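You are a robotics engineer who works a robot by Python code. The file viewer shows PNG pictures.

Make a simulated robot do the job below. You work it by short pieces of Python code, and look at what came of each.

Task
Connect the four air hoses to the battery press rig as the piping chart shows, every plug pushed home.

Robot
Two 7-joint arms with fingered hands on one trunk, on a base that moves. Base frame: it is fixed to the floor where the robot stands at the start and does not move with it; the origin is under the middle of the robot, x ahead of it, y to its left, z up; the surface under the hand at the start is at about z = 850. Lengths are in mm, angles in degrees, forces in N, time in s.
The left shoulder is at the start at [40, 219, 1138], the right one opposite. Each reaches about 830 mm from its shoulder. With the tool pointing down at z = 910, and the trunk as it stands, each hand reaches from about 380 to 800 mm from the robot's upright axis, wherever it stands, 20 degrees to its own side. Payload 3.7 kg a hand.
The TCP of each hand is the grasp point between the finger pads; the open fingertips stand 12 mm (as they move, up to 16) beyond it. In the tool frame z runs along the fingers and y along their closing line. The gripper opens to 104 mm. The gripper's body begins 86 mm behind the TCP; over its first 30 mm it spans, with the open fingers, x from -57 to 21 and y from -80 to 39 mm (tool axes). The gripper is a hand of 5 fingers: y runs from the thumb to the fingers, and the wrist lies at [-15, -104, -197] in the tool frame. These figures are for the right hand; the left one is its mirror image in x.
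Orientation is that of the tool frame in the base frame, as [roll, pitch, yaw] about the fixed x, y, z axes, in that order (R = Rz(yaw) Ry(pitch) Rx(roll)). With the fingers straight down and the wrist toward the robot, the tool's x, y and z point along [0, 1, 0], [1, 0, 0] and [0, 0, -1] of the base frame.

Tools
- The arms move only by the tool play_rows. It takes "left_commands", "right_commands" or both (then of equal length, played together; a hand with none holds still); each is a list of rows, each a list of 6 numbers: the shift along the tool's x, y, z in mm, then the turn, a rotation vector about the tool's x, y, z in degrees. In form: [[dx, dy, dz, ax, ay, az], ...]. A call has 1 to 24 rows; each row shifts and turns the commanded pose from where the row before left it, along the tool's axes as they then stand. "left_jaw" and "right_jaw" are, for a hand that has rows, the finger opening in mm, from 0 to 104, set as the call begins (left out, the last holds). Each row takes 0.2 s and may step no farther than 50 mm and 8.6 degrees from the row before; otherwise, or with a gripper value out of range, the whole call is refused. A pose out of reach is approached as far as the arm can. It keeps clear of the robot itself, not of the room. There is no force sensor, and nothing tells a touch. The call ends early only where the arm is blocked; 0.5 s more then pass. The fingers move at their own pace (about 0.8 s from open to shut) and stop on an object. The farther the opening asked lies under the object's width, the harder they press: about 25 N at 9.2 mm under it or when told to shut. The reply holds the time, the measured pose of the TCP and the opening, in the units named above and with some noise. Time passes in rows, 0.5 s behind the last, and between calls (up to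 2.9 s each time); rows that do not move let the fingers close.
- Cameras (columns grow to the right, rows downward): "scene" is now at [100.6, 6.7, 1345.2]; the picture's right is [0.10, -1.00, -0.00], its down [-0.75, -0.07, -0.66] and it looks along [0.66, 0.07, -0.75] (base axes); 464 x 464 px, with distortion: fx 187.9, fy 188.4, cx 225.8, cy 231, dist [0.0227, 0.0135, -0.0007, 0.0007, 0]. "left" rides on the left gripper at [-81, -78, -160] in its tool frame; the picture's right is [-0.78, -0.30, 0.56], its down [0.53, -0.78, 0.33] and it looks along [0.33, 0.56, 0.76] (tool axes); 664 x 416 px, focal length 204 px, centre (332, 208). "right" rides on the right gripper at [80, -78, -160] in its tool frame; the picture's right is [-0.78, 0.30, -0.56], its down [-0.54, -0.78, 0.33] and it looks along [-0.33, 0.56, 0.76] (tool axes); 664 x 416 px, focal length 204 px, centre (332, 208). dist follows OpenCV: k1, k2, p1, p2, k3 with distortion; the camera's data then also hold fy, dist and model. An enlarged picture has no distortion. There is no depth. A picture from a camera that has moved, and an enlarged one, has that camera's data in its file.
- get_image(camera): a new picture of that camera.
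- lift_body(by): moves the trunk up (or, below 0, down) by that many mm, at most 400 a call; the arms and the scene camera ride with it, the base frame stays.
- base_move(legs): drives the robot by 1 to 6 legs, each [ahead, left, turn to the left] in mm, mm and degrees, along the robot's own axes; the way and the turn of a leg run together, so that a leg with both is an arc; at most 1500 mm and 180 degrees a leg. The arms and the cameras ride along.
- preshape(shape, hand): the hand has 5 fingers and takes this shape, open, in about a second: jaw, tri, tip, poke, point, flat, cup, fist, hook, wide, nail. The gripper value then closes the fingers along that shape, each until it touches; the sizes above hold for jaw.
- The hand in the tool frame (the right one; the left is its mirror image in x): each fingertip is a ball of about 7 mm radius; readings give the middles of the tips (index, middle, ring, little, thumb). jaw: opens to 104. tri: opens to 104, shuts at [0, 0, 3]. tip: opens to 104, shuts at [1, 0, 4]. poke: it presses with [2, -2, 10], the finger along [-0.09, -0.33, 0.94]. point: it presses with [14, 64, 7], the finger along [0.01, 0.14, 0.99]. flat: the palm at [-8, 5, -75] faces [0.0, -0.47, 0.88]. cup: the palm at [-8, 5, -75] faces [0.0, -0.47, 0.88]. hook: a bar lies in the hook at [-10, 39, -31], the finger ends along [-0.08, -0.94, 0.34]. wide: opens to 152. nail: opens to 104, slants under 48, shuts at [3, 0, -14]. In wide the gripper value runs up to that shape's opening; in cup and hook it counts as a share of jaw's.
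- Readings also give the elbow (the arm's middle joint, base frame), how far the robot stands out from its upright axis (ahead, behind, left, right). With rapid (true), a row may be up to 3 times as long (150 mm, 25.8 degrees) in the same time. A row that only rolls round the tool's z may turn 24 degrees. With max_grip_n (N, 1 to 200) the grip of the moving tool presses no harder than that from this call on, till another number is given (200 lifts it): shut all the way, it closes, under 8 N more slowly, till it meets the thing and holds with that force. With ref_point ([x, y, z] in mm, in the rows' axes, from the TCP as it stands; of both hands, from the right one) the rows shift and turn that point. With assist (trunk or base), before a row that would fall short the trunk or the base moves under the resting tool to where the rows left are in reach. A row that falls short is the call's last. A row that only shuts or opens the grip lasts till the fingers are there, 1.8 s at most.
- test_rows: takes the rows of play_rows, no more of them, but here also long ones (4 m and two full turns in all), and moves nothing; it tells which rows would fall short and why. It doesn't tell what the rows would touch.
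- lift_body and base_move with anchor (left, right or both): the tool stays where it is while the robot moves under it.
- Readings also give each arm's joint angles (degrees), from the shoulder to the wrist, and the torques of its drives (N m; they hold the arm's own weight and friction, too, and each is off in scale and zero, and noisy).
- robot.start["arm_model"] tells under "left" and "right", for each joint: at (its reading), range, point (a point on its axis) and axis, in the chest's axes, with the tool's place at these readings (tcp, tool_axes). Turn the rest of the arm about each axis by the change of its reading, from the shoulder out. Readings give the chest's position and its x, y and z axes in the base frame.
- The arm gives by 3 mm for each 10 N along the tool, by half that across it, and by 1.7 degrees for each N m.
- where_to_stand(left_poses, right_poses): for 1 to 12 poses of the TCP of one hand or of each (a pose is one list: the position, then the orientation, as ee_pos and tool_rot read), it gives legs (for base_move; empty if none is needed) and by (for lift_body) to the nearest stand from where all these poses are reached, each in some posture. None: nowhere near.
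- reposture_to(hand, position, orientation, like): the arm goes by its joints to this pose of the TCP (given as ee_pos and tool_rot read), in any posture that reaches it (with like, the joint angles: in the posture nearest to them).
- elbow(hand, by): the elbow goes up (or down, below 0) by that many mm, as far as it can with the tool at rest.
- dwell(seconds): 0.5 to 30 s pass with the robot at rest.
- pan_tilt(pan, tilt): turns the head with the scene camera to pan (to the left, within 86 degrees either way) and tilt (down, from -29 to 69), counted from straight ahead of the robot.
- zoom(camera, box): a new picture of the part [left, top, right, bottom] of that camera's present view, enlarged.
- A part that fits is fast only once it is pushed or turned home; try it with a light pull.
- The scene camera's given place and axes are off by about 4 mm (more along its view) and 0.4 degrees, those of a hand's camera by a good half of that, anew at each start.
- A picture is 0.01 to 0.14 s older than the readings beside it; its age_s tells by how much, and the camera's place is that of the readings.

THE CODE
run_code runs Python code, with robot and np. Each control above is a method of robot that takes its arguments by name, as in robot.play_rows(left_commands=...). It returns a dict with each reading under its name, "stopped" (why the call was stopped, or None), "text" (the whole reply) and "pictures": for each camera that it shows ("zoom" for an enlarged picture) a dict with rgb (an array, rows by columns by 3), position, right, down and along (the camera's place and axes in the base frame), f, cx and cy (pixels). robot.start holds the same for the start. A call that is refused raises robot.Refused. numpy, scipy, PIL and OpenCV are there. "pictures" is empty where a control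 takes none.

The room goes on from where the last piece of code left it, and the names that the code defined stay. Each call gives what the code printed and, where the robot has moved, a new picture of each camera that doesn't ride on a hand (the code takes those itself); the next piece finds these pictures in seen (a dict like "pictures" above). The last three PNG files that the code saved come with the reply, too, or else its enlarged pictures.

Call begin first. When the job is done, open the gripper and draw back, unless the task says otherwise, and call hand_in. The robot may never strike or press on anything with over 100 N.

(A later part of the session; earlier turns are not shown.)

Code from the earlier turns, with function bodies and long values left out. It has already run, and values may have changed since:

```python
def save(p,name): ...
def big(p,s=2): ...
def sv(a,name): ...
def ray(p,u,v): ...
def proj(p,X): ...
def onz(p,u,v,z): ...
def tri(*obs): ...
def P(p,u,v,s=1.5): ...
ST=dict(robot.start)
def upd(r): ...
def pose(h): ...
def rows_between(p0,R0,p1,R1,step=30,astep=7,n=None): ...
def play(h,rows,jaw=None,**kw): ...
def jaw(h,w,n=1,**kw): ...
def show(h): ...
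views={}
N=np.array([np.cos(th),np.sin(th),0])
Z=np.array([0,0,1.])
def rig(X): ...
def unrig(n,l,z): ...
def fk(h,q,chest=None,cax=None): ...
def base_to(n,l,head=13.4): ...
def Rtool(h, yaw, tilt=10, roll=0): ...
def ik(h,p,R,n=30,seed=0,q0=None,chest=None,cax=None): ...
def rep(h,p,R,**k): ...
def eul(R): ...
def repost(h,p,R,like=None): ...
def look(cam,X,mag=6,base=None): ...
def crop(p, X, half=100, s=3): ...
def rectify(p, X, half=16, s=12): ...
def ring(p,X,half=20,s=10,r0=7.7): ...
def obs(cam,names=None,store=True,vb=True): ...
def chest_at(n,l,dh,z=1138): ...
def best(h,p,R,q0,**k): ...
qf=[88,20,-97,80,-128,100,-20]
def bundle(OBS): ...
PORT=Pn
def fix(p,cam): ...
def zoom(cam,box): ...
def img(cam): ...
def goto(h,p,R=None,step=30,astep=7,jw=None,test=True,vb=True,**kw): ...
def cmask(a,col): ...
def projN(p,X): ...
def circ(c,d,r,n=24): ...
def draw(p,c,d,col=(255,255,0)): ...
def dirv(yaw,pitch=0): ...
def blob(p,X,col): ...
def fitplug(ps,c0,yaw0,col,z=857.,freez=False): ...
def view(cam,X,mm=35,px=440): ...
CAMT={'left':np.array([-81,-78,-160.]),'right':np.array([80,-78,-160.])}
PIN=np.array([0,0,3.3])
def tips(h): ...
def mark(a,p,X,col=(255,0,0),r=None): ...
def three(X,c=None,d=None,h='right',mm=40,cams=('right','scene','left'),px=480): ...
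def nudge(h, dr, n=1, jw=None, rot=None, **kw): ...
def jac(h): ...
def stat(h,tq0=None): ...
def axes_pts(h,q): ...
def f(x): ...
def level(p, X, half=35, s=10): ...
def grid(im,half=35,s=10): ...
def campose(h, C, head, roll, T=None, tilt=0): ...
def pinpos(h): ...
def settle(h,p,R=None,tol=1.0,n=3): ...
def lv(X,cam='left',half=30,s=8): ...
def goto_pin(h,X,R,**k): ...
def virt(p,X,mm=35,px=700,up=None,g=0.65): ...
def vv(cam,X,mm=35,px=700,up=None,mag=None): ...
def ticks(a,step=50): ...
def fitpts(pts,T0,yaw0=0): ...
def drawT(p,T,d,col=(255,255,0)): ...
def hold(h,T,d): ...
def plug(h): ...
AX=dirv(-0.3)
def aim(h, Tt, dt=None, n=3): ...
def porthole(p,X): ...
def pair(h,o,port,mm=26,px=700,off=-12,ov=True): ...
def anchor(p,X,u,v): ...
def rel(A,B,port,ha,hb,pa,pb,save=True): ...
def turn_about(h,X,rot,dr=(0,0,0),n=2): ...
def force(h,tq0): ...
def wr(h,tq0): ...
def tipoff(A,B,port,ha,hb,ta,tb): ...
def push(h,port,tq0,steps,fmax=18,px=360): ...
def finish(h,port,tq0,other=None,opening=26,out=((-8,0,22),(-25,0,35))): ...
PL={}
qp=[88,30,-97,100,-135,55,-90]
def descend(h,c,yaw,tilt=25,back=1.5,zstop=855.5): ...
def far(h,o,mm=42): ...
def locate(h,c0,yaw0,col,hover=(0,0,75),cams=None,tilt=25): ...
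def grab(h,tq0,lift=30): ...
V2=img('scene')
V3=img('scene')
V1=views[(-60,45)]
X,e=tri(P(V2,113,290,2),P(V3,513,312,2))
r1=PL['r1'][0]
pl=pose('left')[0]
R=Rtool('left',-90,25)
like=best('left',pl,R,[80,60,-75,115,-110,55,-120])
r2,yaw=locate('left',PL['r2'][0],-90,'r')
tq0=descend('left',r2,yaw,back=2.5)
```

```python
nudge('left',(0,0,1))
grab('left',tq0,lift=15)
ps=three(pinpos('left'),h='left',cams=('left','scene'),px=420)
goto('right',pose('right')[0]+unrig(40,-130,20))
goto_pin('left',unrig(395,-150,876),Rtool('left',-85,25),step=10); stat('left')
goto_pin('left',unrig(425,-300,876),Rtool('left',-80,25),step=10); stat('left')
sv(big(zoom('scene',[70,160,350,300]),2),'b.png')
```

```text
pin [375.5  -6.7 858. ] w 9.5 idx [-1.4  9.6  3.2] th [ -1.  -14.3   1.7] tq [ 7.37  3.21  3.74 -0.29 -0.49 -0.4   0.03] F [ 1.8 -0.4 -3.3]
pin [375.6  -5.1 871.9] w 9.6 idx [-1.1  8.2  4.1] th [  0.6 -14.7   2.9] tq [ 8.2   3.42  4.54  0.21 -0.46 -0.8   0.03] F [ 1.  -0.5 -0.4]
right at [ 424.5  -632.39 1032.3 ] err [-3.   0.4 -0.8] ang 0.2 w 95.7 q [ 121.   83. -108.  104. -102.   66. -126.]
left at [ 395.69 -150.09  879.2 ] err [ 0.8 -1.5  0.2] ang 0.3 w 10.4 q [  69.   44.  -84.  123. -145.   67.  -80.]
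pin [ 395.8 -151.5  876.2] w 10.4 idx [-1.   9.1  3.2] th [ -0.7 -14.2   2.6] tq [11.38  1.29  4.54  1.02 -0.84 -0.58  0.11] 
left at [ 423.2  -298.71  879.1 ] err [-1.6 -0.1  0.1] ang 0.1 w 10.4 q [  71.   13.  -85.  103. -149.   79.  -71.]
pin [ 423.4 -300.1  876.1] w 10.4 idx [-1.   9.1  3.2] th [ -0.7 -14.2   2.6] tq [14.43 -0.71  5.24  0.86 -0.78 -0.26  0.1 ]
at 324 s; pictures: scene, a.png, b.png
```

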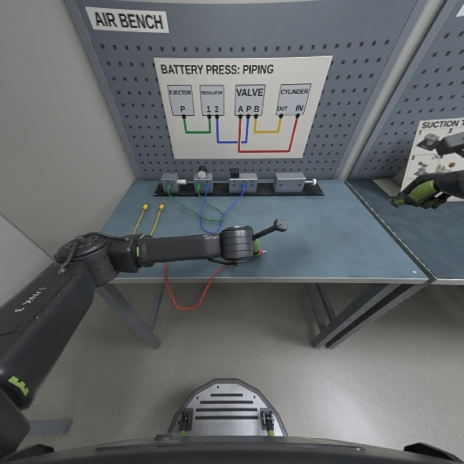

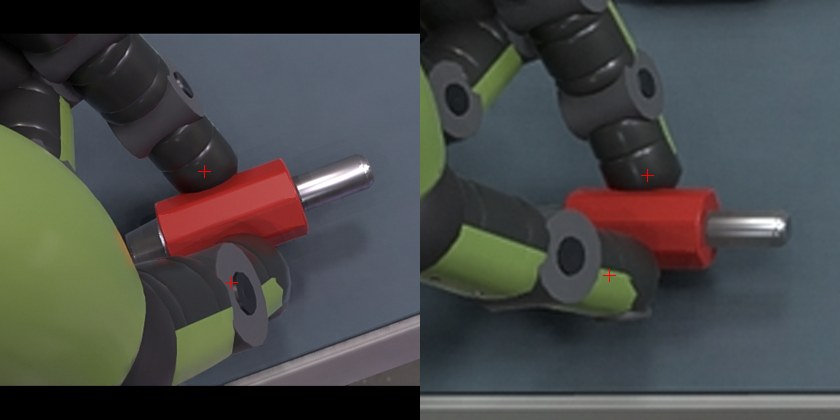

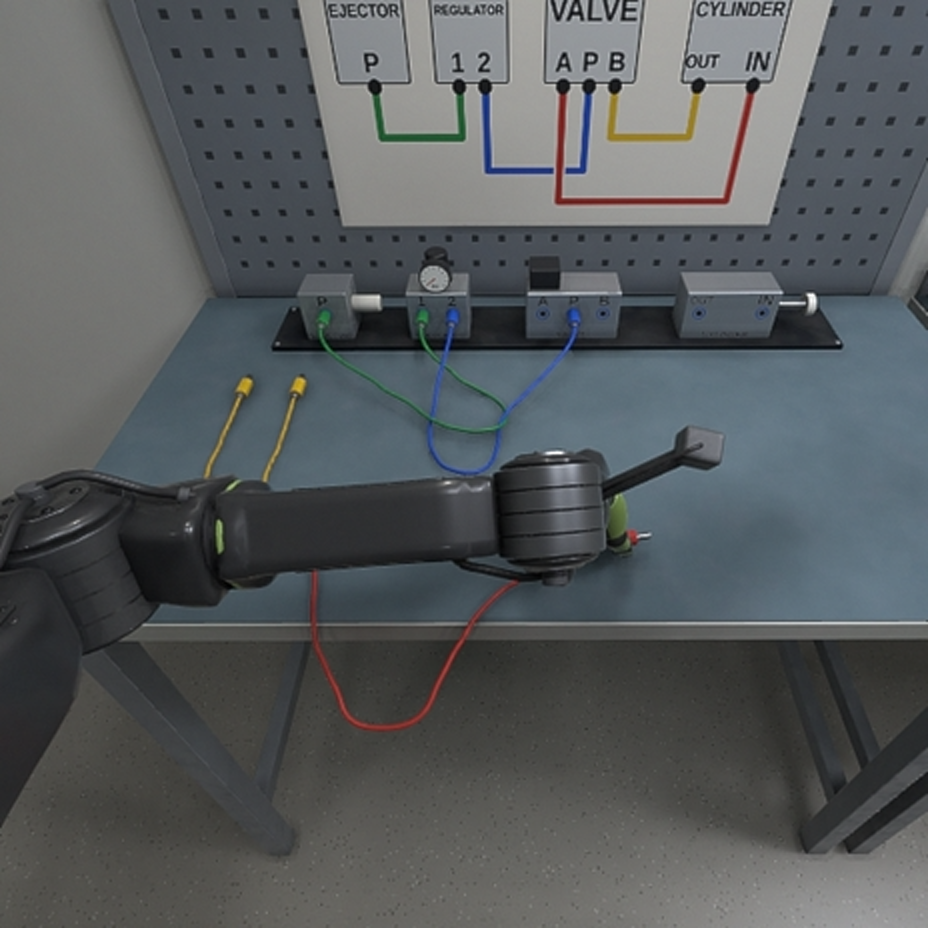

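```python
Rr=img('right'); sv(big(Rr,2),'a.png'); L=img('left'); sv(big(L,1.5),'b.png')
print(proj(Rr,r1),proj(L,r1))
```

```text
[-752.81  309.54] [ 98.71 280.38]
at 324 s; pictures: a.png, b.png
```

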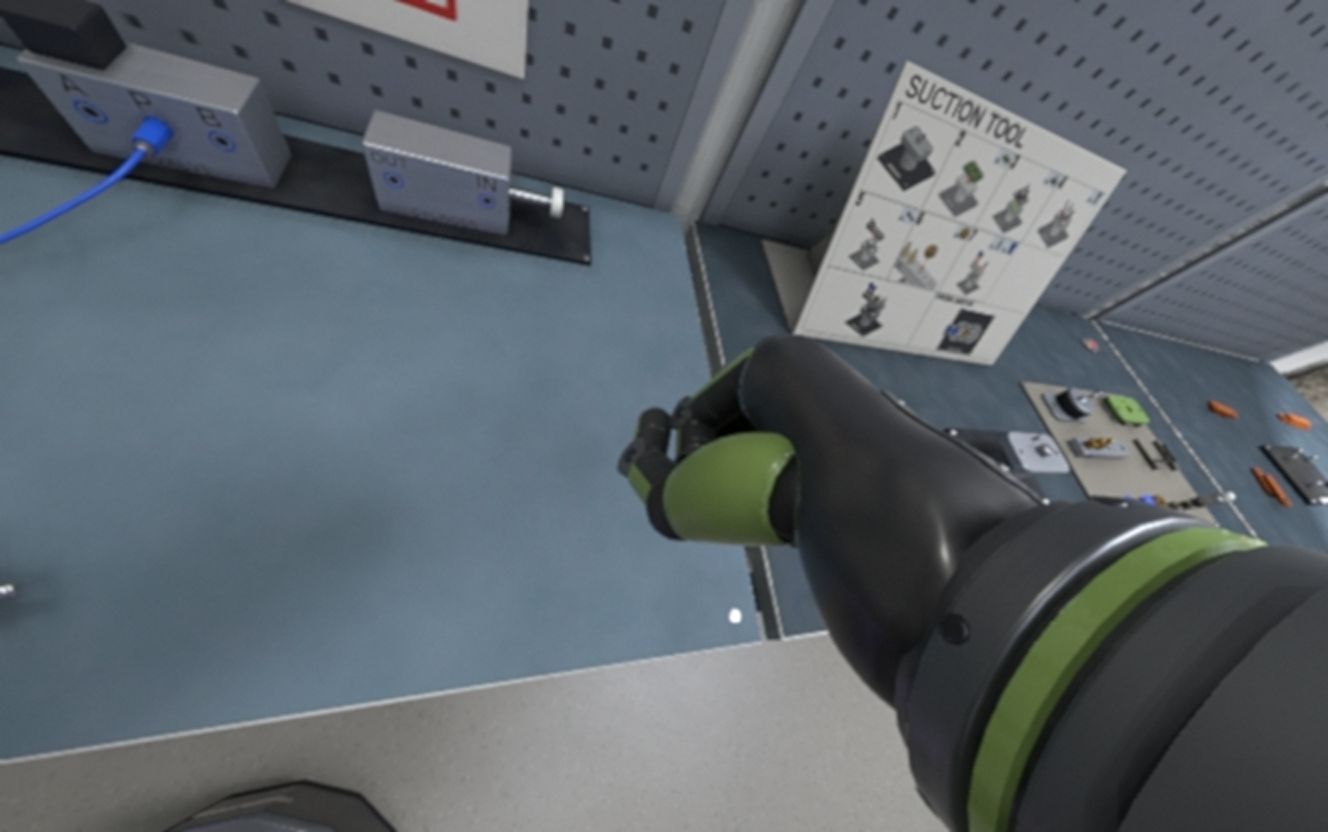

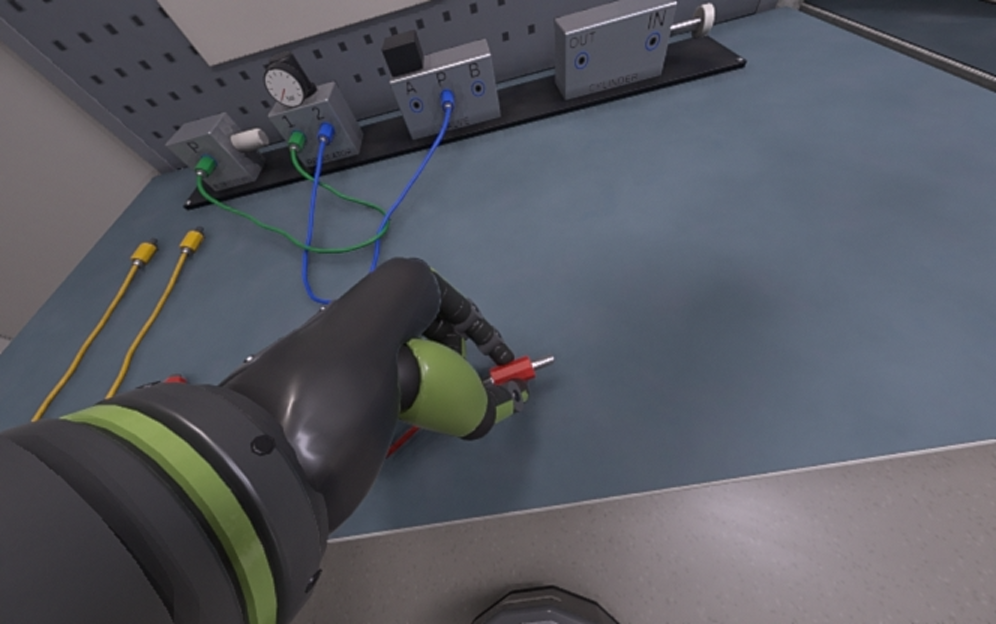

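```python
goto_pin('left',unrig(500,-300,890),Rtool('left',-65,25),step=8); stat('left')
a=zoom('scene',[70,160,350,330])
upd(robot.base_move(legs=[[110,-130,0]])); print(rig(np.array(ST['chest position'])),rig(pose('right')[0])); stat('left')
b=zoom('scene',[30,160,330,360])
sv(np.hstack([big(a,1.5),big(b,1.5)]),'a.png'); sv(big(img('left'),1.5),'b.png')
```

```text
left at [ 498.61 -298.89  893.5 ] err [-0.8 -0.2  0.5] ang 0.2 w 10.4 q [  76.    6.  -86.   86. -146.   81.  -64.]
pin [ 499.2 -300.2  890.5] w 10.4 idx [-1.   9.1  3.2] th [ -0.8 -13.9   3.5] tq [14.79 -0.98  4.95  0.29 -0.94 -0.18  0.04] 
[  50.59 -333.5  1134.  ] [ 536.29 -765.11 1033.4 ]
pin [ 611. -432.  890.] w 10.4 idx [-1.   9.1  3.2] th [ -0.8 -13.9   3.5] tq [15.14 -0.86  4.89  0.35 -0.97 -0.19  0.06]
at 329 s; pictures: scene, a.png, b.png
```

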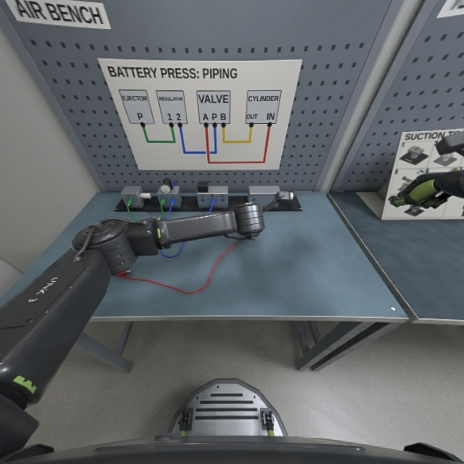

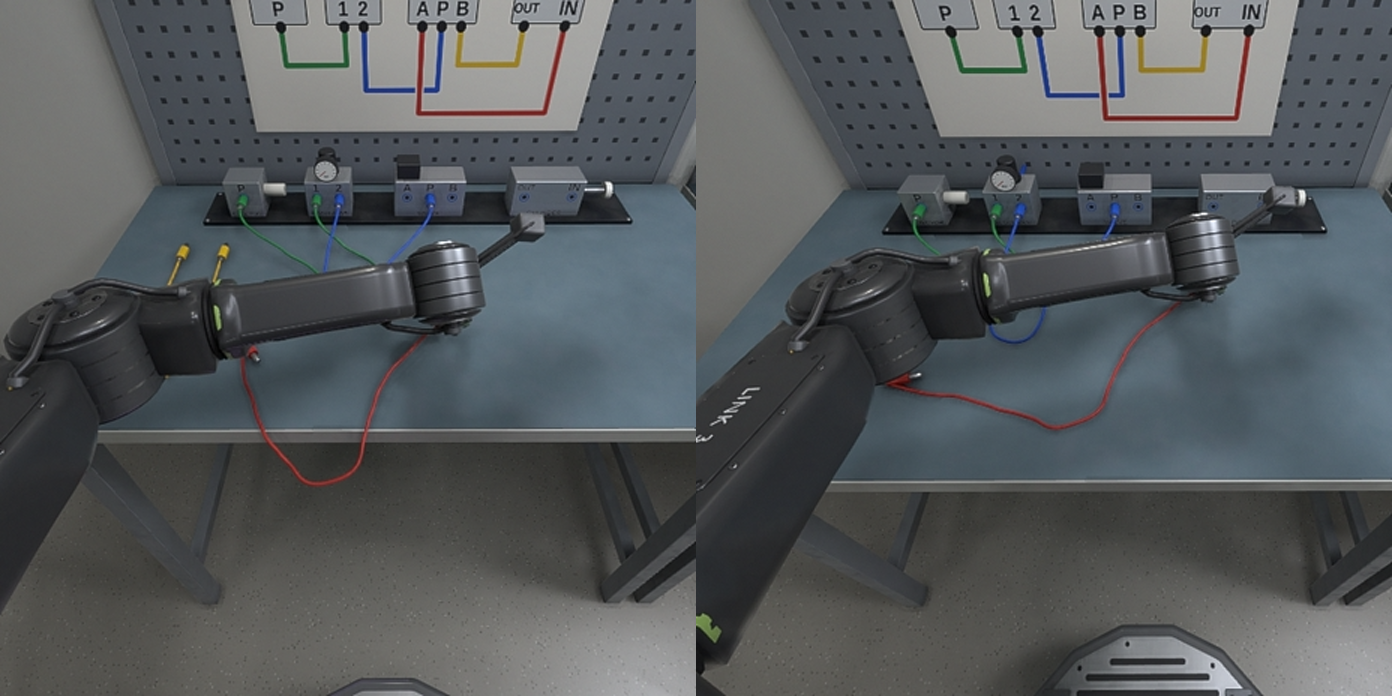

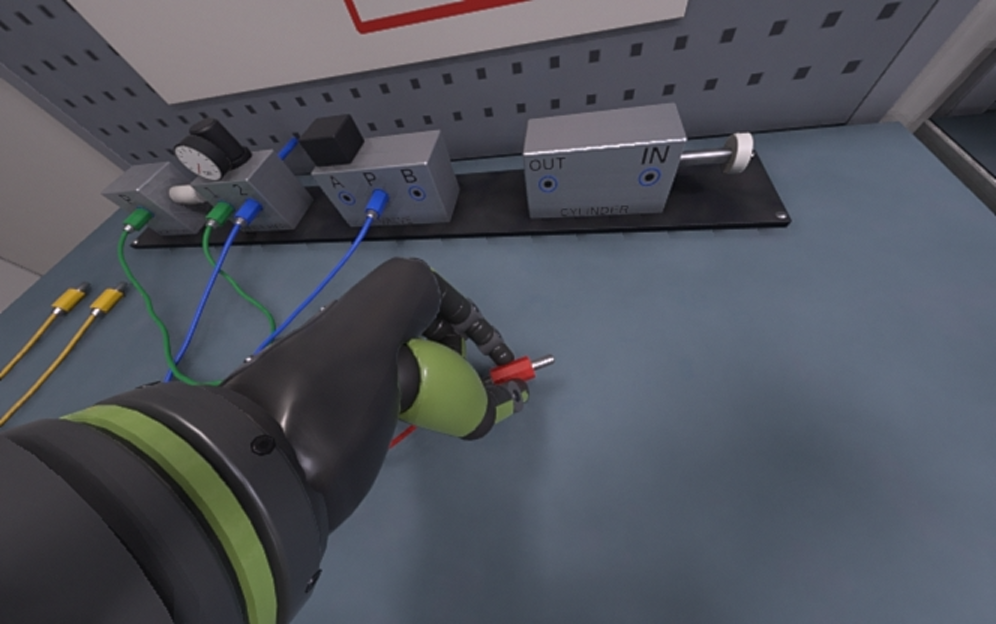

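```python
goto('right',pose('right')[0]+unrig(20,70,0))
upd(robot.base_move(legs=[[105,-65,0],[0,0,-20]],anchor='left')); print(rig(np.array(ST['chest position'])),ST['robot x, y, heading'],rig(pose('right')[0])); stat('left'); show('left')
upd(robot.pan_tilt(pan=20,tilt=45))
p,R=campose('right',unrig(555,-825,1000),55,42,PORT['IN'])
print(best('right',p,R,[70,27,-69,44,-30,60,90]))
goto('right',p,R,step=25)
```

```text
right at [ 557.76 -693.54 1031.1 ] err [ 1.5  1.6 -2.3] ang 0.1 w 95.7 q [ 118.   74. -107.  109. -106.   67. -112.]
[ 155.87 -396.   1136.  ] [245.2, -347.3, -7.2] [ 508.01 -911.85 1032.1 ]
pin [ 610.8 -432.3  890.3] w 10.4 idx [-1.   9.1  3.2] th [ -0.8 -13.9   3.5] tq [11.32  0.81  4.49  0.25 -0.77  0.14 -0.02] 
left t 336.3 pos [693.5, -277.9, 893.3] rot [-179.6, 24.9, 128.4] w 10.4 
  q [70.1, 41.6, -85.2, 132.7, -149.4, 103.4, -43.1] elb [565.8, 30.5, 1050.7] 
  tq [11.32, 0.81, 4.49, 0.25, -0.77, 0.14, -0.02]
tcp [ 715. -736.  933.] wrist [ 608. -916. 1010.] px [275. 184.]
([71, 28, -69, 38, -29, 67, 88], 35)
Traceback (most recent call last):
  File "code82", line 7, in <module>
    goto('right',p,R,step=25)
    ~~~~^^^^^^^^^^^^^^^^^^^^^
  File "code19", line 15, in goto
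    if 'would fall short' in t: raise RuntimeError(t[:500])
                                ^^^^^^^^^^^^^^^^^^^^^^^^^^^
RuntimeError: right hand would fall short: row 8, 9, 10, 11, 12, 13, 14, 15 (row 8: joint 7 at its end (1 is at the shoulder); short by 13.0 mm and 5.0 degrees; another posture of the arm reaches the last pose; with assist the robot looks for a place from which the rows are in reach)
right fingertips at the last pose, as now bent (base frame): [[846.0, -587.0, 972.0], [860.0, -595.0, 971.0], [872.0, -605.0, 973.0], [882.0, -612.0, 976.0], [850.0, -542.0, 959.0]]
at 338 s; pictures: scene
```

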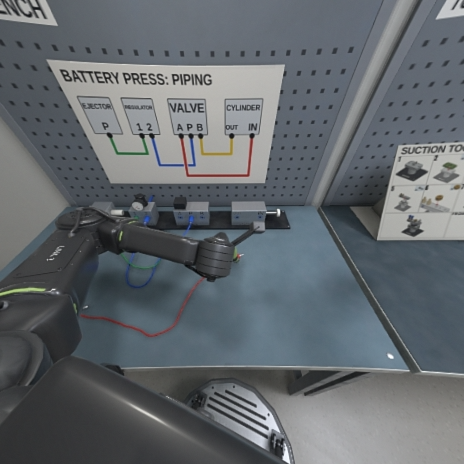

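```python
Rn=Rtool('right',80,10); pn=unrig(470,-790,1075)
goto('right',pn,Rn)
like=best('right',pn,Rn,[100,60,-85,110,70,-70,70]); print(like)
repost('right',pn,Rn,like=like[0])
p,R=campose('right',unrig(555,-825,1000),55,42,PORT['IN'])
goto('right',p,R,step=25)
sv(big(img('right'),1.5),'a.png')
```

```text
right at [ 471.01 -788.83 1074.1 ] err [ 1.   1.2 -0.9] ang 0.2 w 95.7 q [ 121.   74.  -99.  119.  -87.   69. -139.]
([98, 74, -72, 119, 89, -76, 40], 24)
right t 345.2 pos [641.3, -659.0, 1076.3] rot [-179.9, -10.0, 93.4] w 95.7 
  q [97.0, 73.5, -70.2, 119.2, 89.5, -77.1, 40.7] elb [326.9, -878.1, 1156.8] 
  tq [6.47, -2.18, 6.7, -1.69, -0.25, 0.49, -0.02]
tcp [ 715. -736.  933.] wrist [ 608. -916. 1010.] px [275. 184.]
right at [ 714.25 -737.4   933.  ] err [-0.9 -1.7 -0.3] ang 0.2 w 95.7 q [ 65.  26. -51.  39. 134. -70. -87.]
at 349 s; pictures: scene, a.png
```

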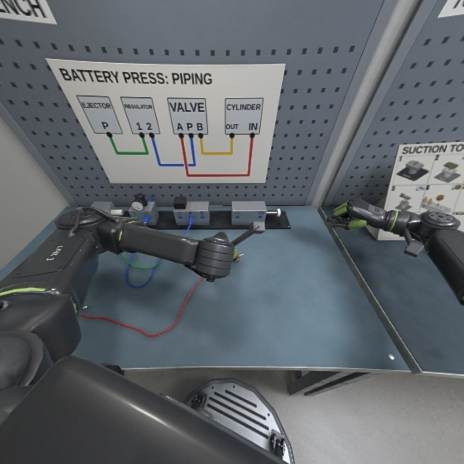

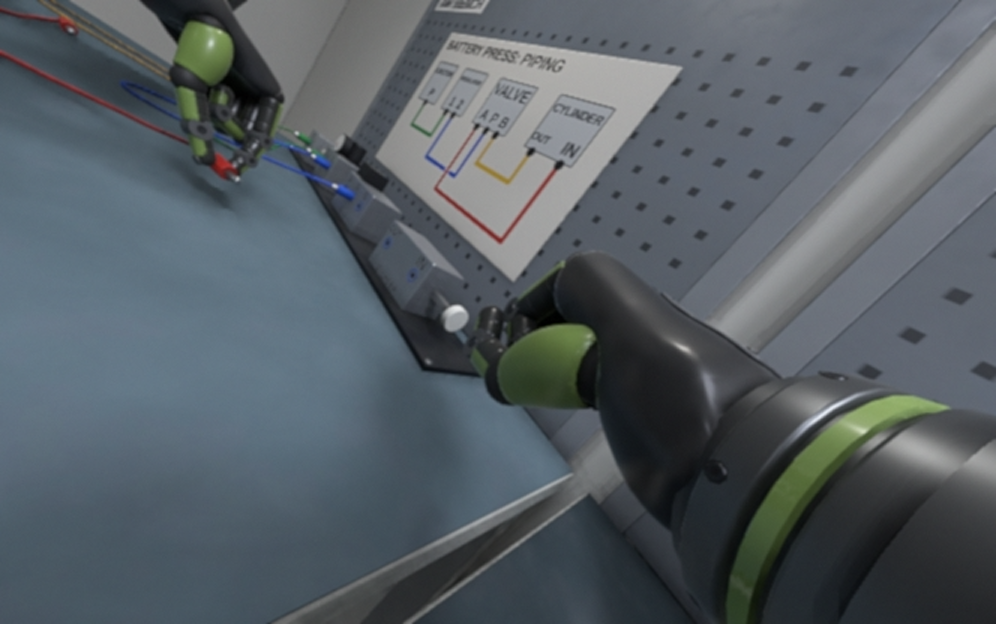

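```python
goto_pin('left',unrig(680,-500,900),Rtool('left',-35,25,-8),step=8,astep=4); stat('left')
goto_pin('left',PORT['IN']-56*N+Z*2,Rtool('left',0,25,-15),step=8,astep=4); stat('left')
A,B=far('left','right')
```

```text
left at [ 677.87 -497.44  902.3 ] err [-1.2  1.4 -0.7] ang 0.2 w 10.4 q [  88.   22.  -96.  102. -125.  102.  -16.]
pin [ 678.8 -498.6  899.3] w 10.4 idx [-1.   9.1  3.2] th [ -0.8 -13.9   3.5] tq [14.86  0.33  5.14 -0.55 -0.75  0.4   0.09] 
left at [ 726.57 -534.23  902.3 ] err [-1.9 -1.7 -0. ] ang 0.2 w 10.4 q [  88.    6.  -95.   68. -114.  105.    2.]
pin [ 728.  -535.   899.4] w 10.4 idx [-1.8  9.3  4.1] th [ -1.3 -13.4   1.6] tq [16.42  0.31  4.18 -1.26 -0.53  0.25  0.1 ]
at 354 s; pictures: scene, a.png
```

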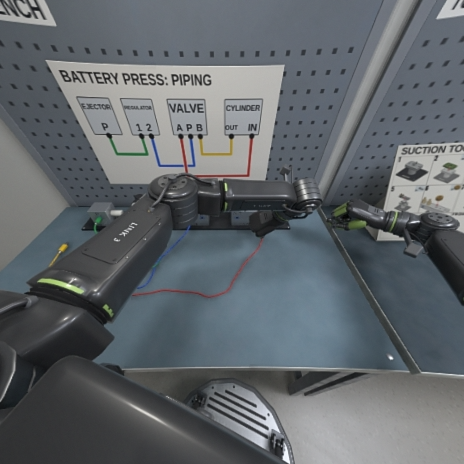

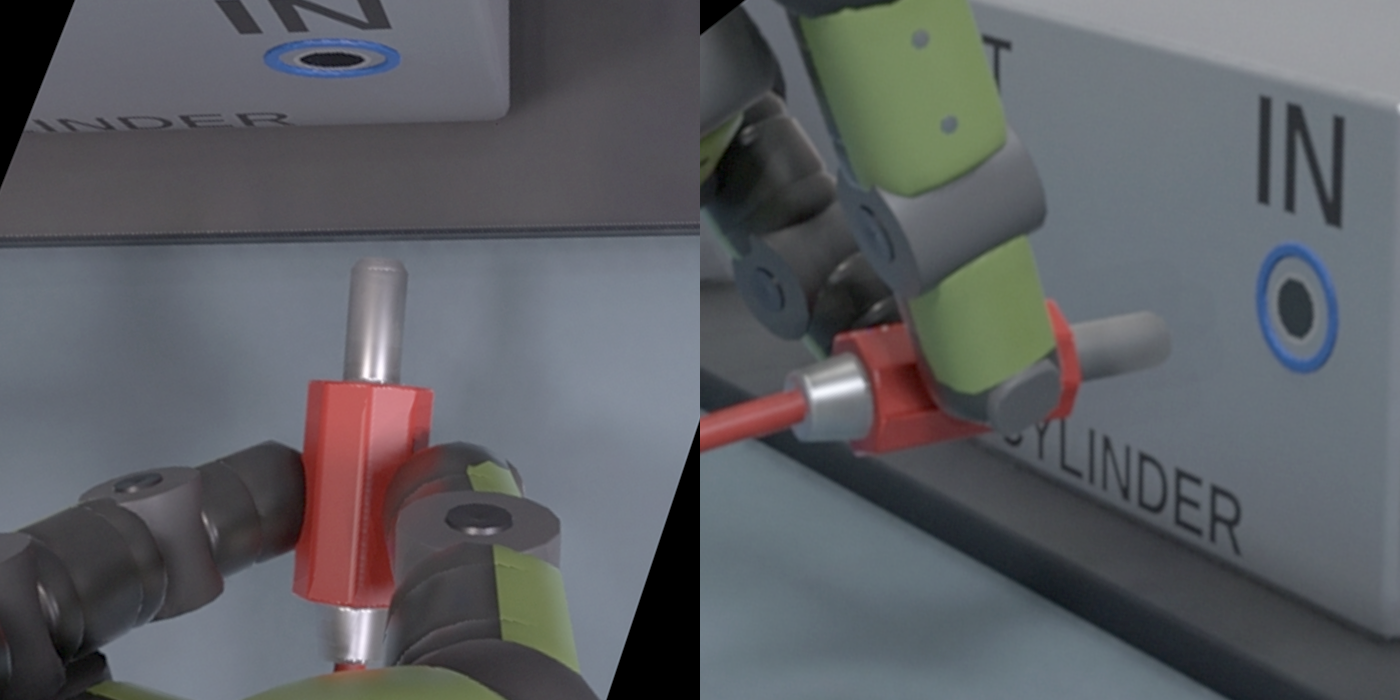

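```python
e,T,d=rel(A,B,'IN',(332,60),(596,308),[(0,380,263),(15,371,388),(41,355,602)],[(0,458,336),(41,151,394),(48,103,405)],save=False)
hold('left',T,d)
aim('left',PORT['IN']-AX*4.5,AX); tq0=stat('left')
A,B=pair('left','right','IN',mm=26,off=-14,ov=False)
```

```text
tip [ 760.5 -539.3  898.9] yaw -4.0 pitch 2.1 res [-0.1 -0.2  0.  -0.3  0.3  0.   0.1  0.   0.1  0.  -0.7 -0. ]
to hole [25.4  6.  -1.5]
in hand (array([-28.77,  -4.17,  18.5 ]), array([-0.91, -0.08,  0.41]))
tip now [ 784.7 -532.4  898.3] dir [ 1.   -0.01 -0.  ]
pin [ 752.  -530.1  900. ] w 10.5 idx [-1.8  9.3  4.1] th [ -2.4 -14.3   3.2] tq [17.55 -0.62  3.4  -1.49 -0.56  0.35  0.09] 
left pred tip [336. 177.] port [350. 162.] | right pred tip [480. 310.] port [500. 321.] |
at 355 s; pictures: scene, a.png
```

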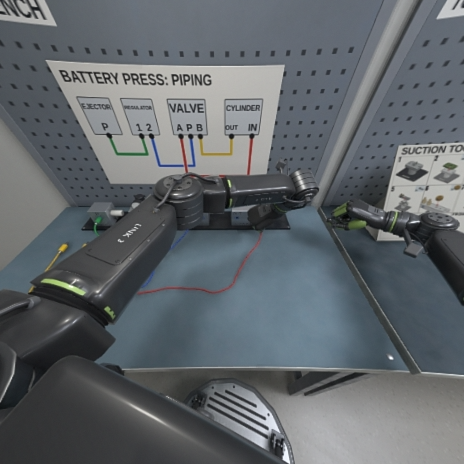

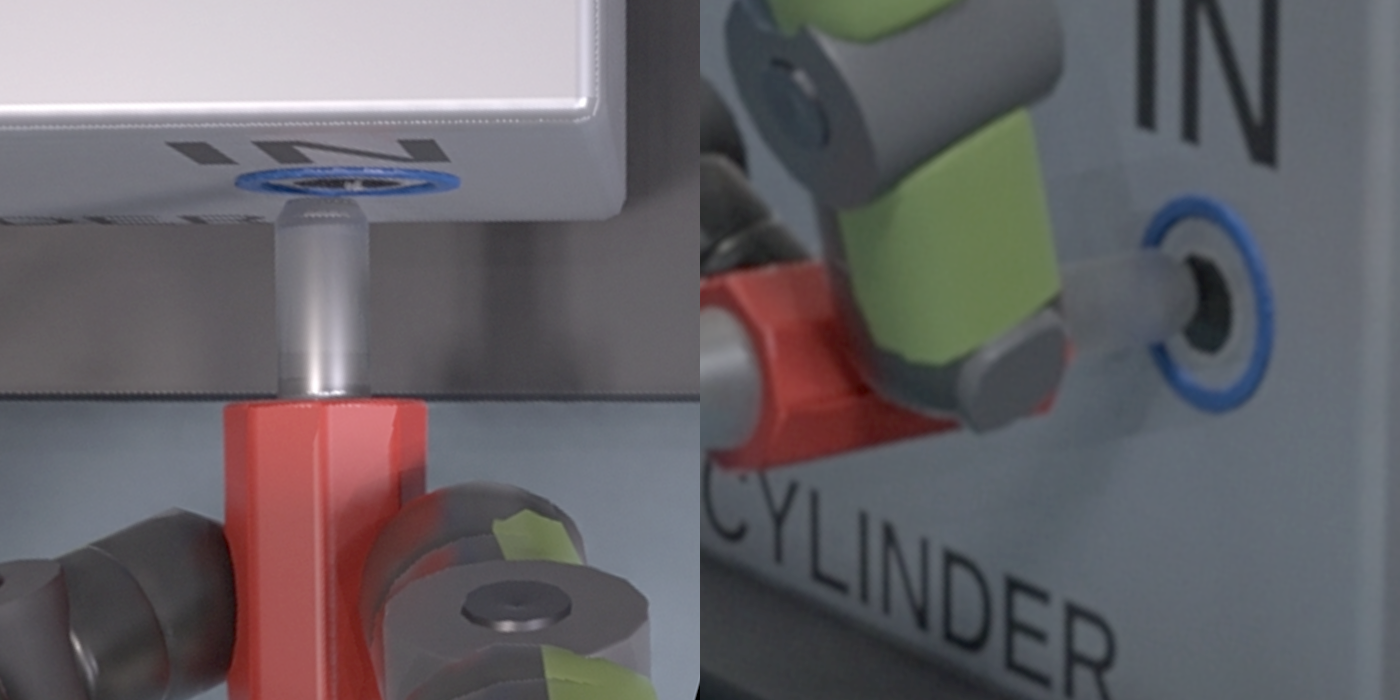

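```python
e=tipoff(A,B,'IN',(348,183),(504,304),(322,202),(473,296))
nudge('left',(0,e[1]*0.9,e[2]*0.9)); stat('left',tq0)
A,B=pair('left','right','IN',mm=20,off=-10,ov=False,px=560)
```

```text
to hole [ 1.5 -1.9 -0.4] res [0.03 0.03]
pin [ 751.5 -531.9  899. ] w 10.5 idx [-1.8  9.3  4.1] th [ -2.4 -14.3   3.2] tq [15.96 -0.1   3.46 -1.78 -0.44  0.26  0.15] F [ 0.8  0.3 -2.7]
left pred tip [294. 163.] port [280. 141.] | right pred tip [382. 267.] port [391. 258.] |
at 356 s; pictures: scene, a.png
```

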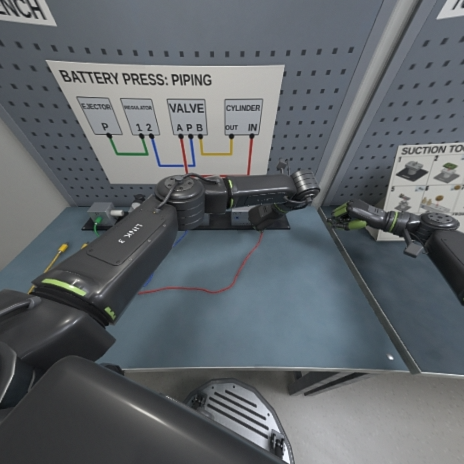

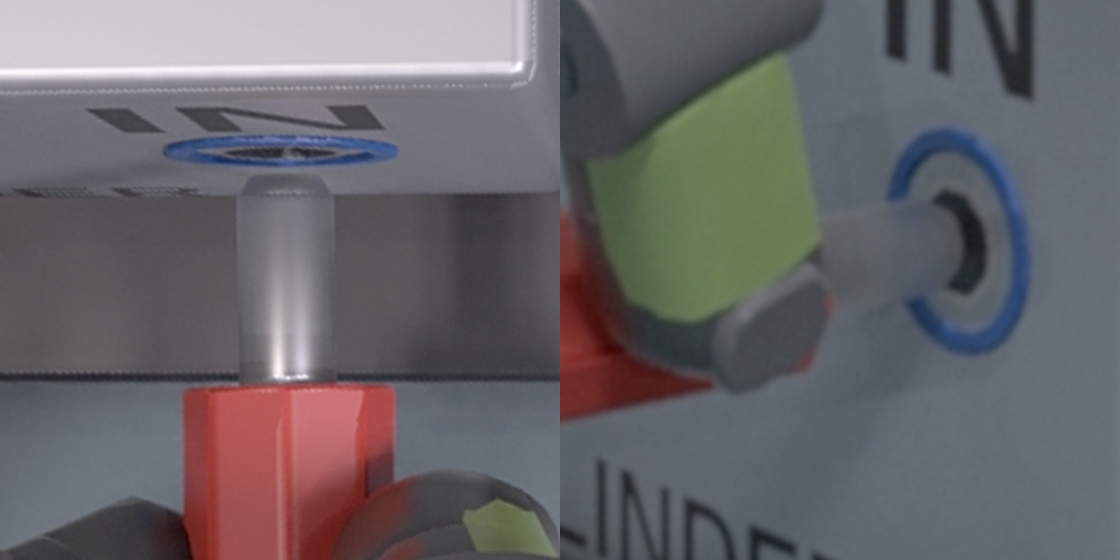

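```python
nudge('left',(5,0.2,0),n=2); stat('left',tq0)
A,B=pair('left','right','IN',mm=20,off=-10,ov=False,px=480)
```

```text
pin [ 754.7 -532.1  900.2] w 10.5 idx [-1.8  9.3  4.1] th [ -2.4 -14.3   3.2] tq [17.1   0.72  3.06 -1.17 -0.64  0.16 -0.02] F [ 1.3 -0.1 -1.7]
left pred tip [253. 101.] port [240. 120.] | right pred tip [358. 210.] port [335. 222.] |
at 356 s; pictures: scene, a.png
```

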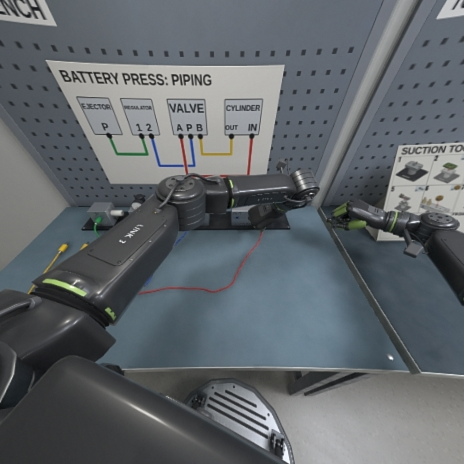

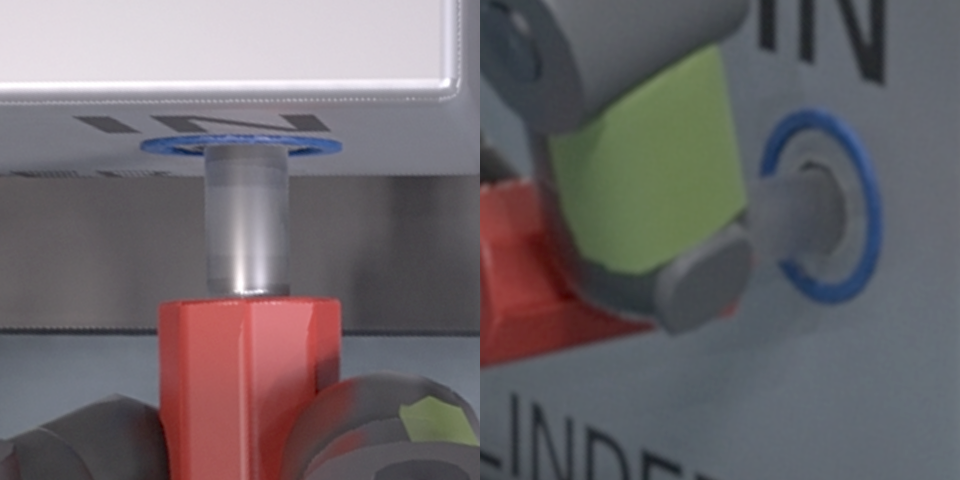

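```python
push('left','IN',tq0,[5,5,(5,-0.5,0),(4,-0.3,0),3,2])
```

```text
pin [ 759.2 -531.9  898.6] F [ 6.3 -2.  -2.2] w 10.9
pin [ 764.2 -532.9  899.1] F [ 5.7  0.1 -1.2] w 9.7
pin [ 765.9 -532.9  898.9] F [13.8 -1.8 -4. ] w 8.7
pin [ 769.3 -532.7  899.3] F [13.7 -2.  -3.5] w 8.2
pin [ 771.6 -532.9  900.6] F [17.1 -2.9 -4.2] w 8.2
pin [ 774.6 -531.6  900.6] F [16.4 -2.  -4.9] w 8.3
at 361 s; pictures: scene, a.png
```

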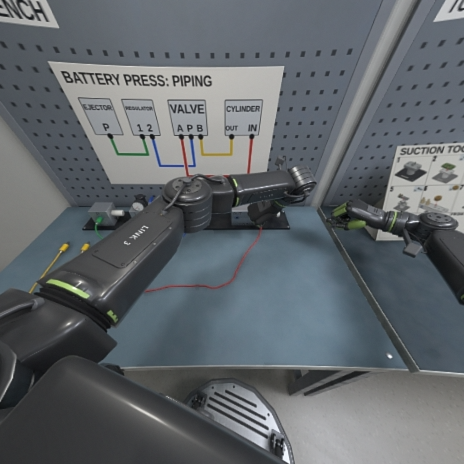

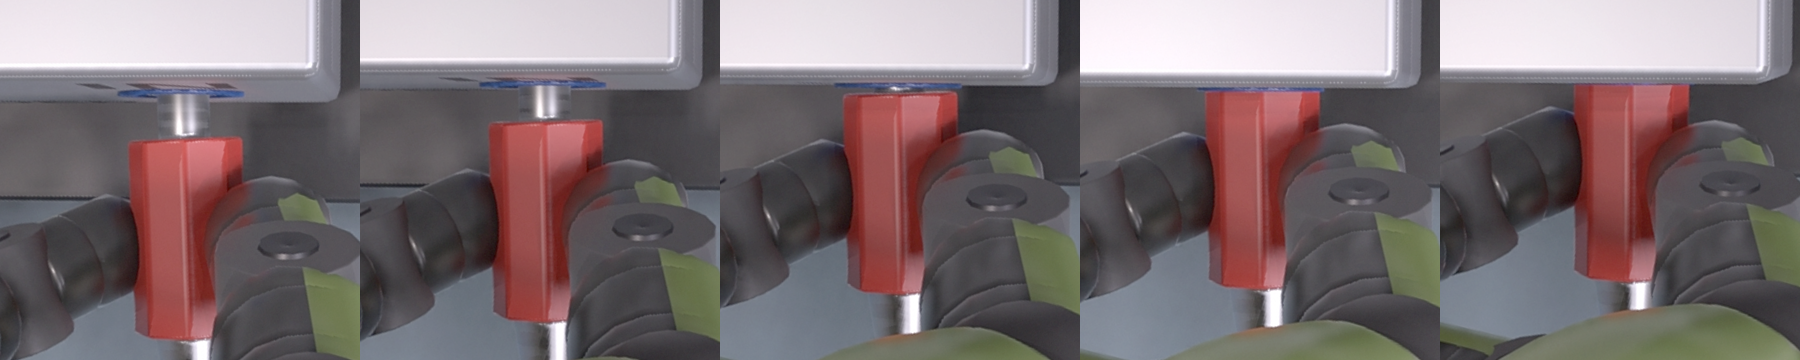

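```python
finish('left','IN',tq0,'right',opening=24,out=((-6,5,22),(-25,0,45)))
goto_pin('left',unrig(700,-380,990),Rtool('left',-45,25),step=25)
goto_pin('left',unrig(680,-240,1010),Rtool('left',-85,15),step=25)
goto('right',pose('right')[0]+unrig(-40,40,70))
upd(robot.base_move(legs=[[-160,0,0]])); upd(robot.base_move(legs=[[0,0,20.4]]))
upd(robot.pan_tilt(pan=0,tilt=45))
print(ST['robot x, y, heading'],rig(np.array(ST['chest position'])),rig(pose('left')[0]),rig(pose('right')[0]))
Zs=zoom('scene',[30,170,330,340]); sv(big(Zs,2),'b.png')
```

```text
pull [-6.5  1.2 -2.4] pin [ 771.7 -532.3  898.7]
released [ 0.5  0.2 -0.5]
left at [ 699.79 -378.27  992.9 ] err [ 0.8  0.7 -0.1] ang 0.4 w 25.1 q [ 114.   42. -111.  120. -118.   93.  -30.]
left at [ 680.01 -237.76 1012.7 ] err [ 0.1  1.4 -0.5] ang 0.4 w 25.1 q [ 126.   83. -113.  127. -111.   72. -103.]
right at [ 674.64 -695.69 1002.8 ] err [-0.4  0.8  0.7] ang 0.1 w 95.7 q [ 64.  38. -53.  70. 133. -57. -70.]
[80.5, -326.6, 13.5] [   6.17 -339.16 1136.  ] [ 443.32   -9.7  1013.7 ] [ 596.1  -439.82 1001.3 ]
at 377 s; pictures: scene, a.png, b.png
```

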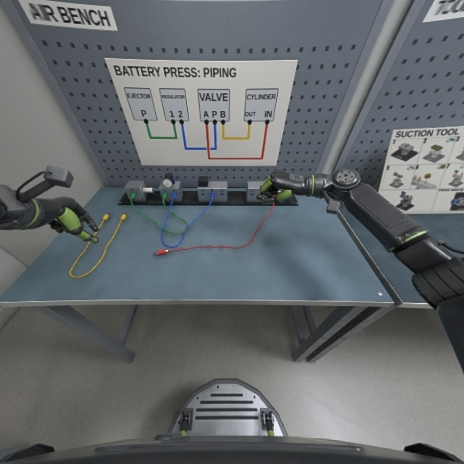

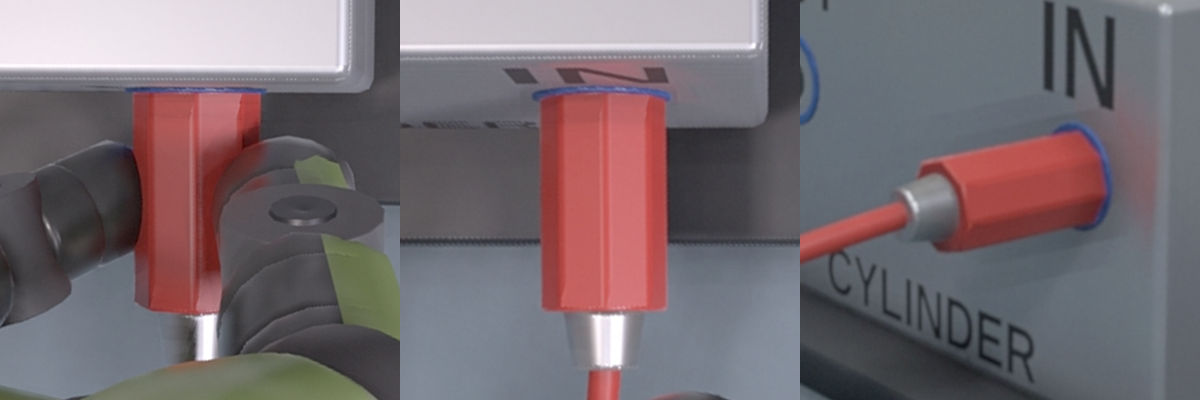

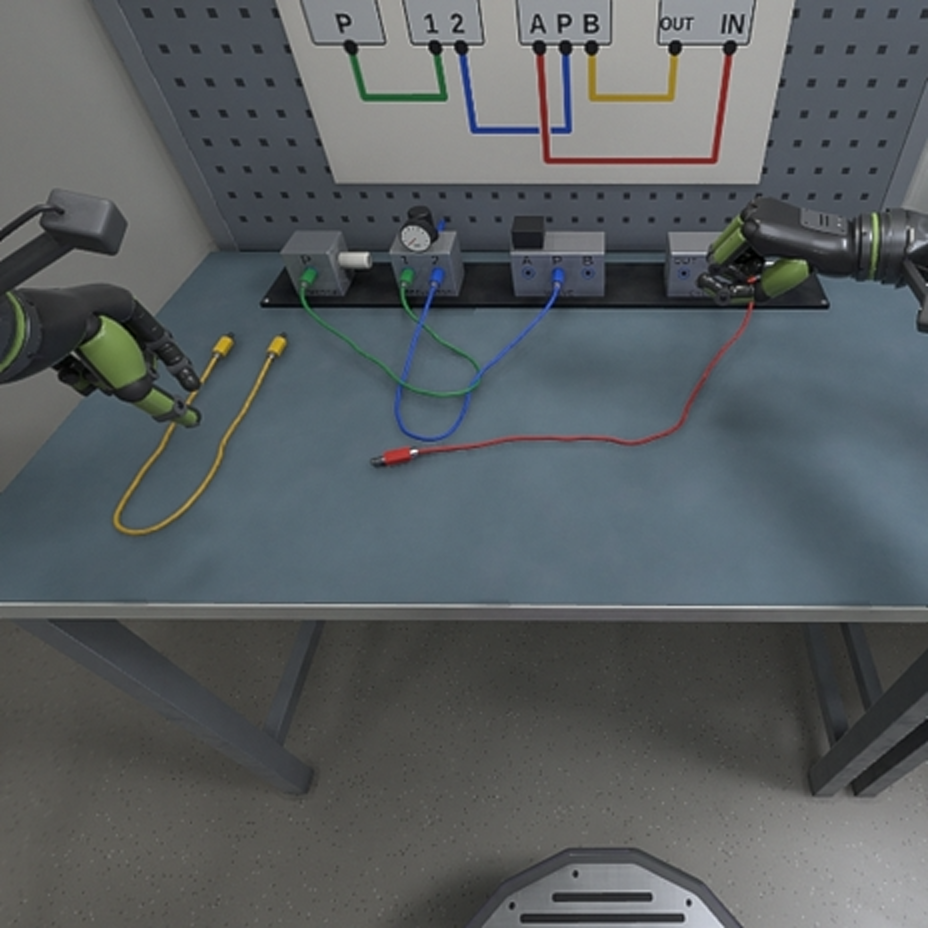

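```python
r1=onz(Zs,397/2,457/2,857)
goto_pin('right',unrig(520,-570,1070),Rtool('right',87,20),step=25)
upd(robot.base_move(legs=[[10,190,0]])); print(rig(np.array(ST['chest position'])),rig(pose('left')[0]),rig(pose('right')[0]))
pn=pose('right')[0]; Rn=Rtool('right',87,25)
like=best('right',pn,Rn,[90,64,-76,105,-95,62,-125]); print(like)
repost('right',pn,Rn,like=like[0])
upd(robot.preshape(shape='tip',hand='right')); jaw('right',28,n=4)
upd(robot.preshape(shape='fist',hand='left'))
r1,yaw=locate('right',r1,103,'r')
sv(vv('right',r1,60,600,up=N)['rgb'],'a.png')
```

```text
right at [ 518.77 -572.82 1073.  ] err [-1.2 -1.7 -0.1] ang 0.3 w 95.7 q [102.  64. -82. 108.  84. -68.  56.]
[  16.5  -149.49 1135.8 ] [ 453.97  180.41 1012.3 ] [ 529.93 -383.14 1073.8 ]
([96, 66, -76, 107, -94, 65, -125], 37)
right t 387.0 pos [604.1, -249.9, 1074.0] rot [179.9, -24.9, 100.3] w 95.7 
  q [93.8, 65.5, -73.8, 107.4, -95.4, 66.4, -124.4] elb [347.3, -583.3, 1152.5] 
  tq [7.46, -0.53, 7.36, -1.21, -0.18, -0.67, -0.04]
plug ['scene'] [ 507.69 -124.14  857.  ] yaw 107.3 rms 0.17 bias [-0.45]
right at [ 522.18 -171.48  935.3 ] err [ 0.7 -3.1  0.3] ang 0.4 w 29.2 q [  81.   39.  -84.  105. -113.   51. -118.]
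plug ['right'] [ 509.22 -123.56  857.  ] yaw 106.8 rms 0.15 bias [-0.17]
at 396 s; pictures: scene, b.png, a.png
```

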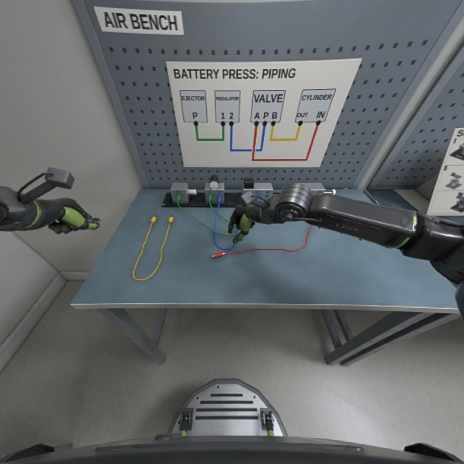

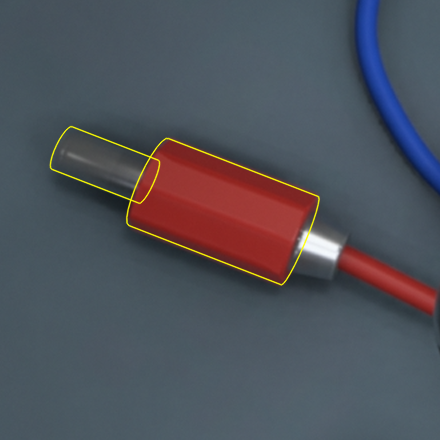

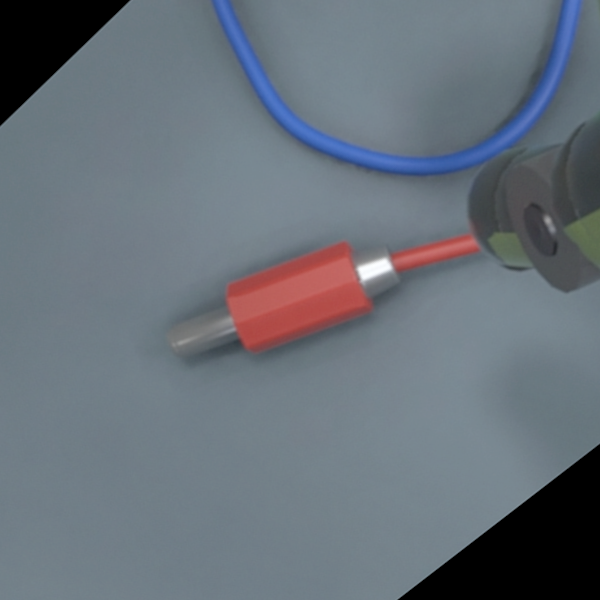

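```python
def descend(h,c,yaw,tilt=25,back=2.5,zstop=855.5,jw=None):
    R=Rtool(h,yaw,tilt); d=dirv(yaw); tgt=c-d*back-R@PIN
    goto(h,tgt+Z*30,R,jw=jw); goto(h,tgt+Z*14,R,step=8); settle(h,tgt+Z*11)
    tq0=stat(h)
    for i in range(11):
        e=rig(tgt-pose(h)[0]); z=pinpos(h)[2]; cor=np.clip(e[:2]*0.4,-1,1) if z>861 else (0,0)
        nudge(h,(cor[0],cor[1],-2 if z>862 else -1.5)); z=pinpos(h)[2]
        if (wr(h,tq0)>0.27 and force(h,tq0)[2]<-2 and z<864) or z<zstop: break
    stat(h,tq0); print('wr',wr(h,tq0).round(2),'steps',i); return tq0
tq0=descend('right',r1,yaw,jw=24)
ps=three(r1,r1,dirv(yaw),cams=('right','scene'),px=420)
```

```text
right at [ 509.63 -124.91  891.  ] err [-0.1  2.6  1. ] ang 0.3 w 23.7 q [  76.   32.  -86.  104. -125.   50. -109.]
right at [ 509.98 -128.59  873.  ] err [ 0.2 -1.1 -1. ] ang 0.3 w 24.4 q [  74.   32.  -87.  103. -127.   49. -109.]
pin [ 510.1 -125.6  868. ] w 24.4 idx [ 0.9 19.3  3.8] th [  0.1 -19.8   3.1] tq [10.33 -0.18  7.36  1.11 -0.25 -0.62 -0.08] 
pin [ 510.4 -126.   859.5] w 23.8 idx [ 0.9 19.3  3.8] th [  0.1 -19.8   3.1] tq [ 8.8  -0.21  5.57  0.91 -0.16 -0.21 -0.16] F [-0.   0.4 -3.7]
wr 0.43 steps 5
at 402 s; pictures: scene, a.png
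```

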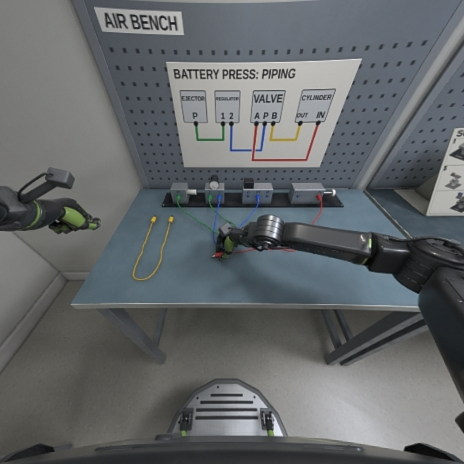

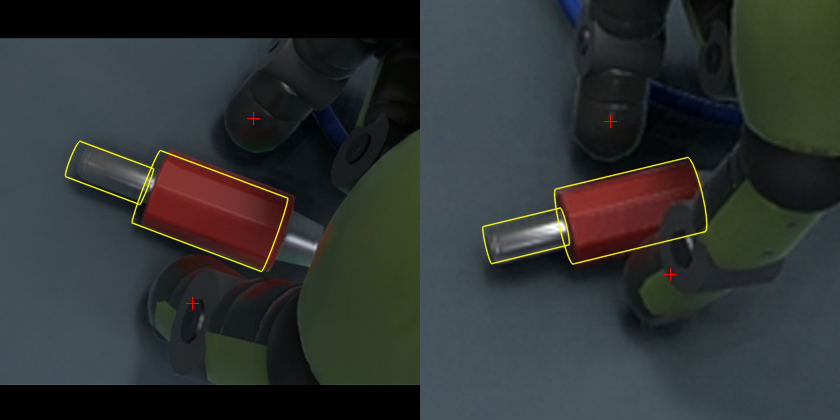

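```python
grab('right',tq0,lift=30)
goto_pin('right',unrig(540,-190,925),Rtool('right',70,25),step=10,astep=5); stat('right')
upd(robot.base_move(legs=[[148,0,0]])); print(rig(np.array(ST['chest position'])),rig(pose('left')[0])); stat('right')
p,R=campose('left',unrig(565,75,1055),-35,22,PORT['VA']); goto('left',p,R)
goto_pin('right',PORT['VA']-62*N+Z*4,Rtool('right',0,25,0),step=12,astep=5); stat('right')
A,B=far('right','left')
```

```text
pin [ 509.8 -125.1  859. ] w 8.6 idx [ 1.4 11.3  3.5] th [  0.8 -10.5   2.3] tq [ 8.95  0.89  6.45  0.88 -0.39 -0.27 -0.15] F [ 0.5 -0.6 -2.2]
pin [ 509.7 -125.1  886. ] w 9.4 idx [ 0.7 11.   4.1] th [  2.1 -12.8   2.6] tq [10.24 -0.24  7.83  0.82 -0.24 -0.54 -0.07] F [ 0.1 -0.3  0. ]
right at [ 539.11 -193.61  929.8 ] err [-0.4 -2.3  1.8] ang 0.5 w 9.4 q [  78.   34.  -82.  112. -139.   78.  -71.]
pin [ 539.6 -192.3  926.8] w 9.4 idx [ 0.7 11.   4.1] th [  2.1 -12.8   2.6] tq [ 9.48  0.78  7.11  0.48 -0.61 -0.29 -0.11] 
[ 166.88 -148.72 1134.4 ] [ 603.03  181.28 1012.1 ]
pin [ 690.6 -189.5  926.4] w 9.4 idx [ 0.7 11.   4.1] th [  1.4 -11.8   3.3] tq [ 9.93  0.83  7.49  1.16 -0.63 -0.12  0.02] 
tcp [720.  65. 936.] wrist [ 589.  175. 1080.] px [443.  87.]
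left at [720.2   63.42 935.8 ] err [ 0.4 -2.1 -0.1] ang 0.1 w 95.7 q [ 110.   61. -127.  106. -114.   11. -149.]
right at [ 722.93 -240.59  903.6 ] err [-1.1  0.4 -0.8] ang 0.3 w 8.6 q [  93.   10. -106.   84. -116.  106.   -9.]
pin [ 724.3 -240.6  900.6] w 8.6 idx [ 0.7 11.   4.1] th [  1.4 -11.8   3.3] tq [11.34  0.74  6.3  -0.65 -0.47  0.47 -0.12]
at 416 s; pictures: scene, a.png
```

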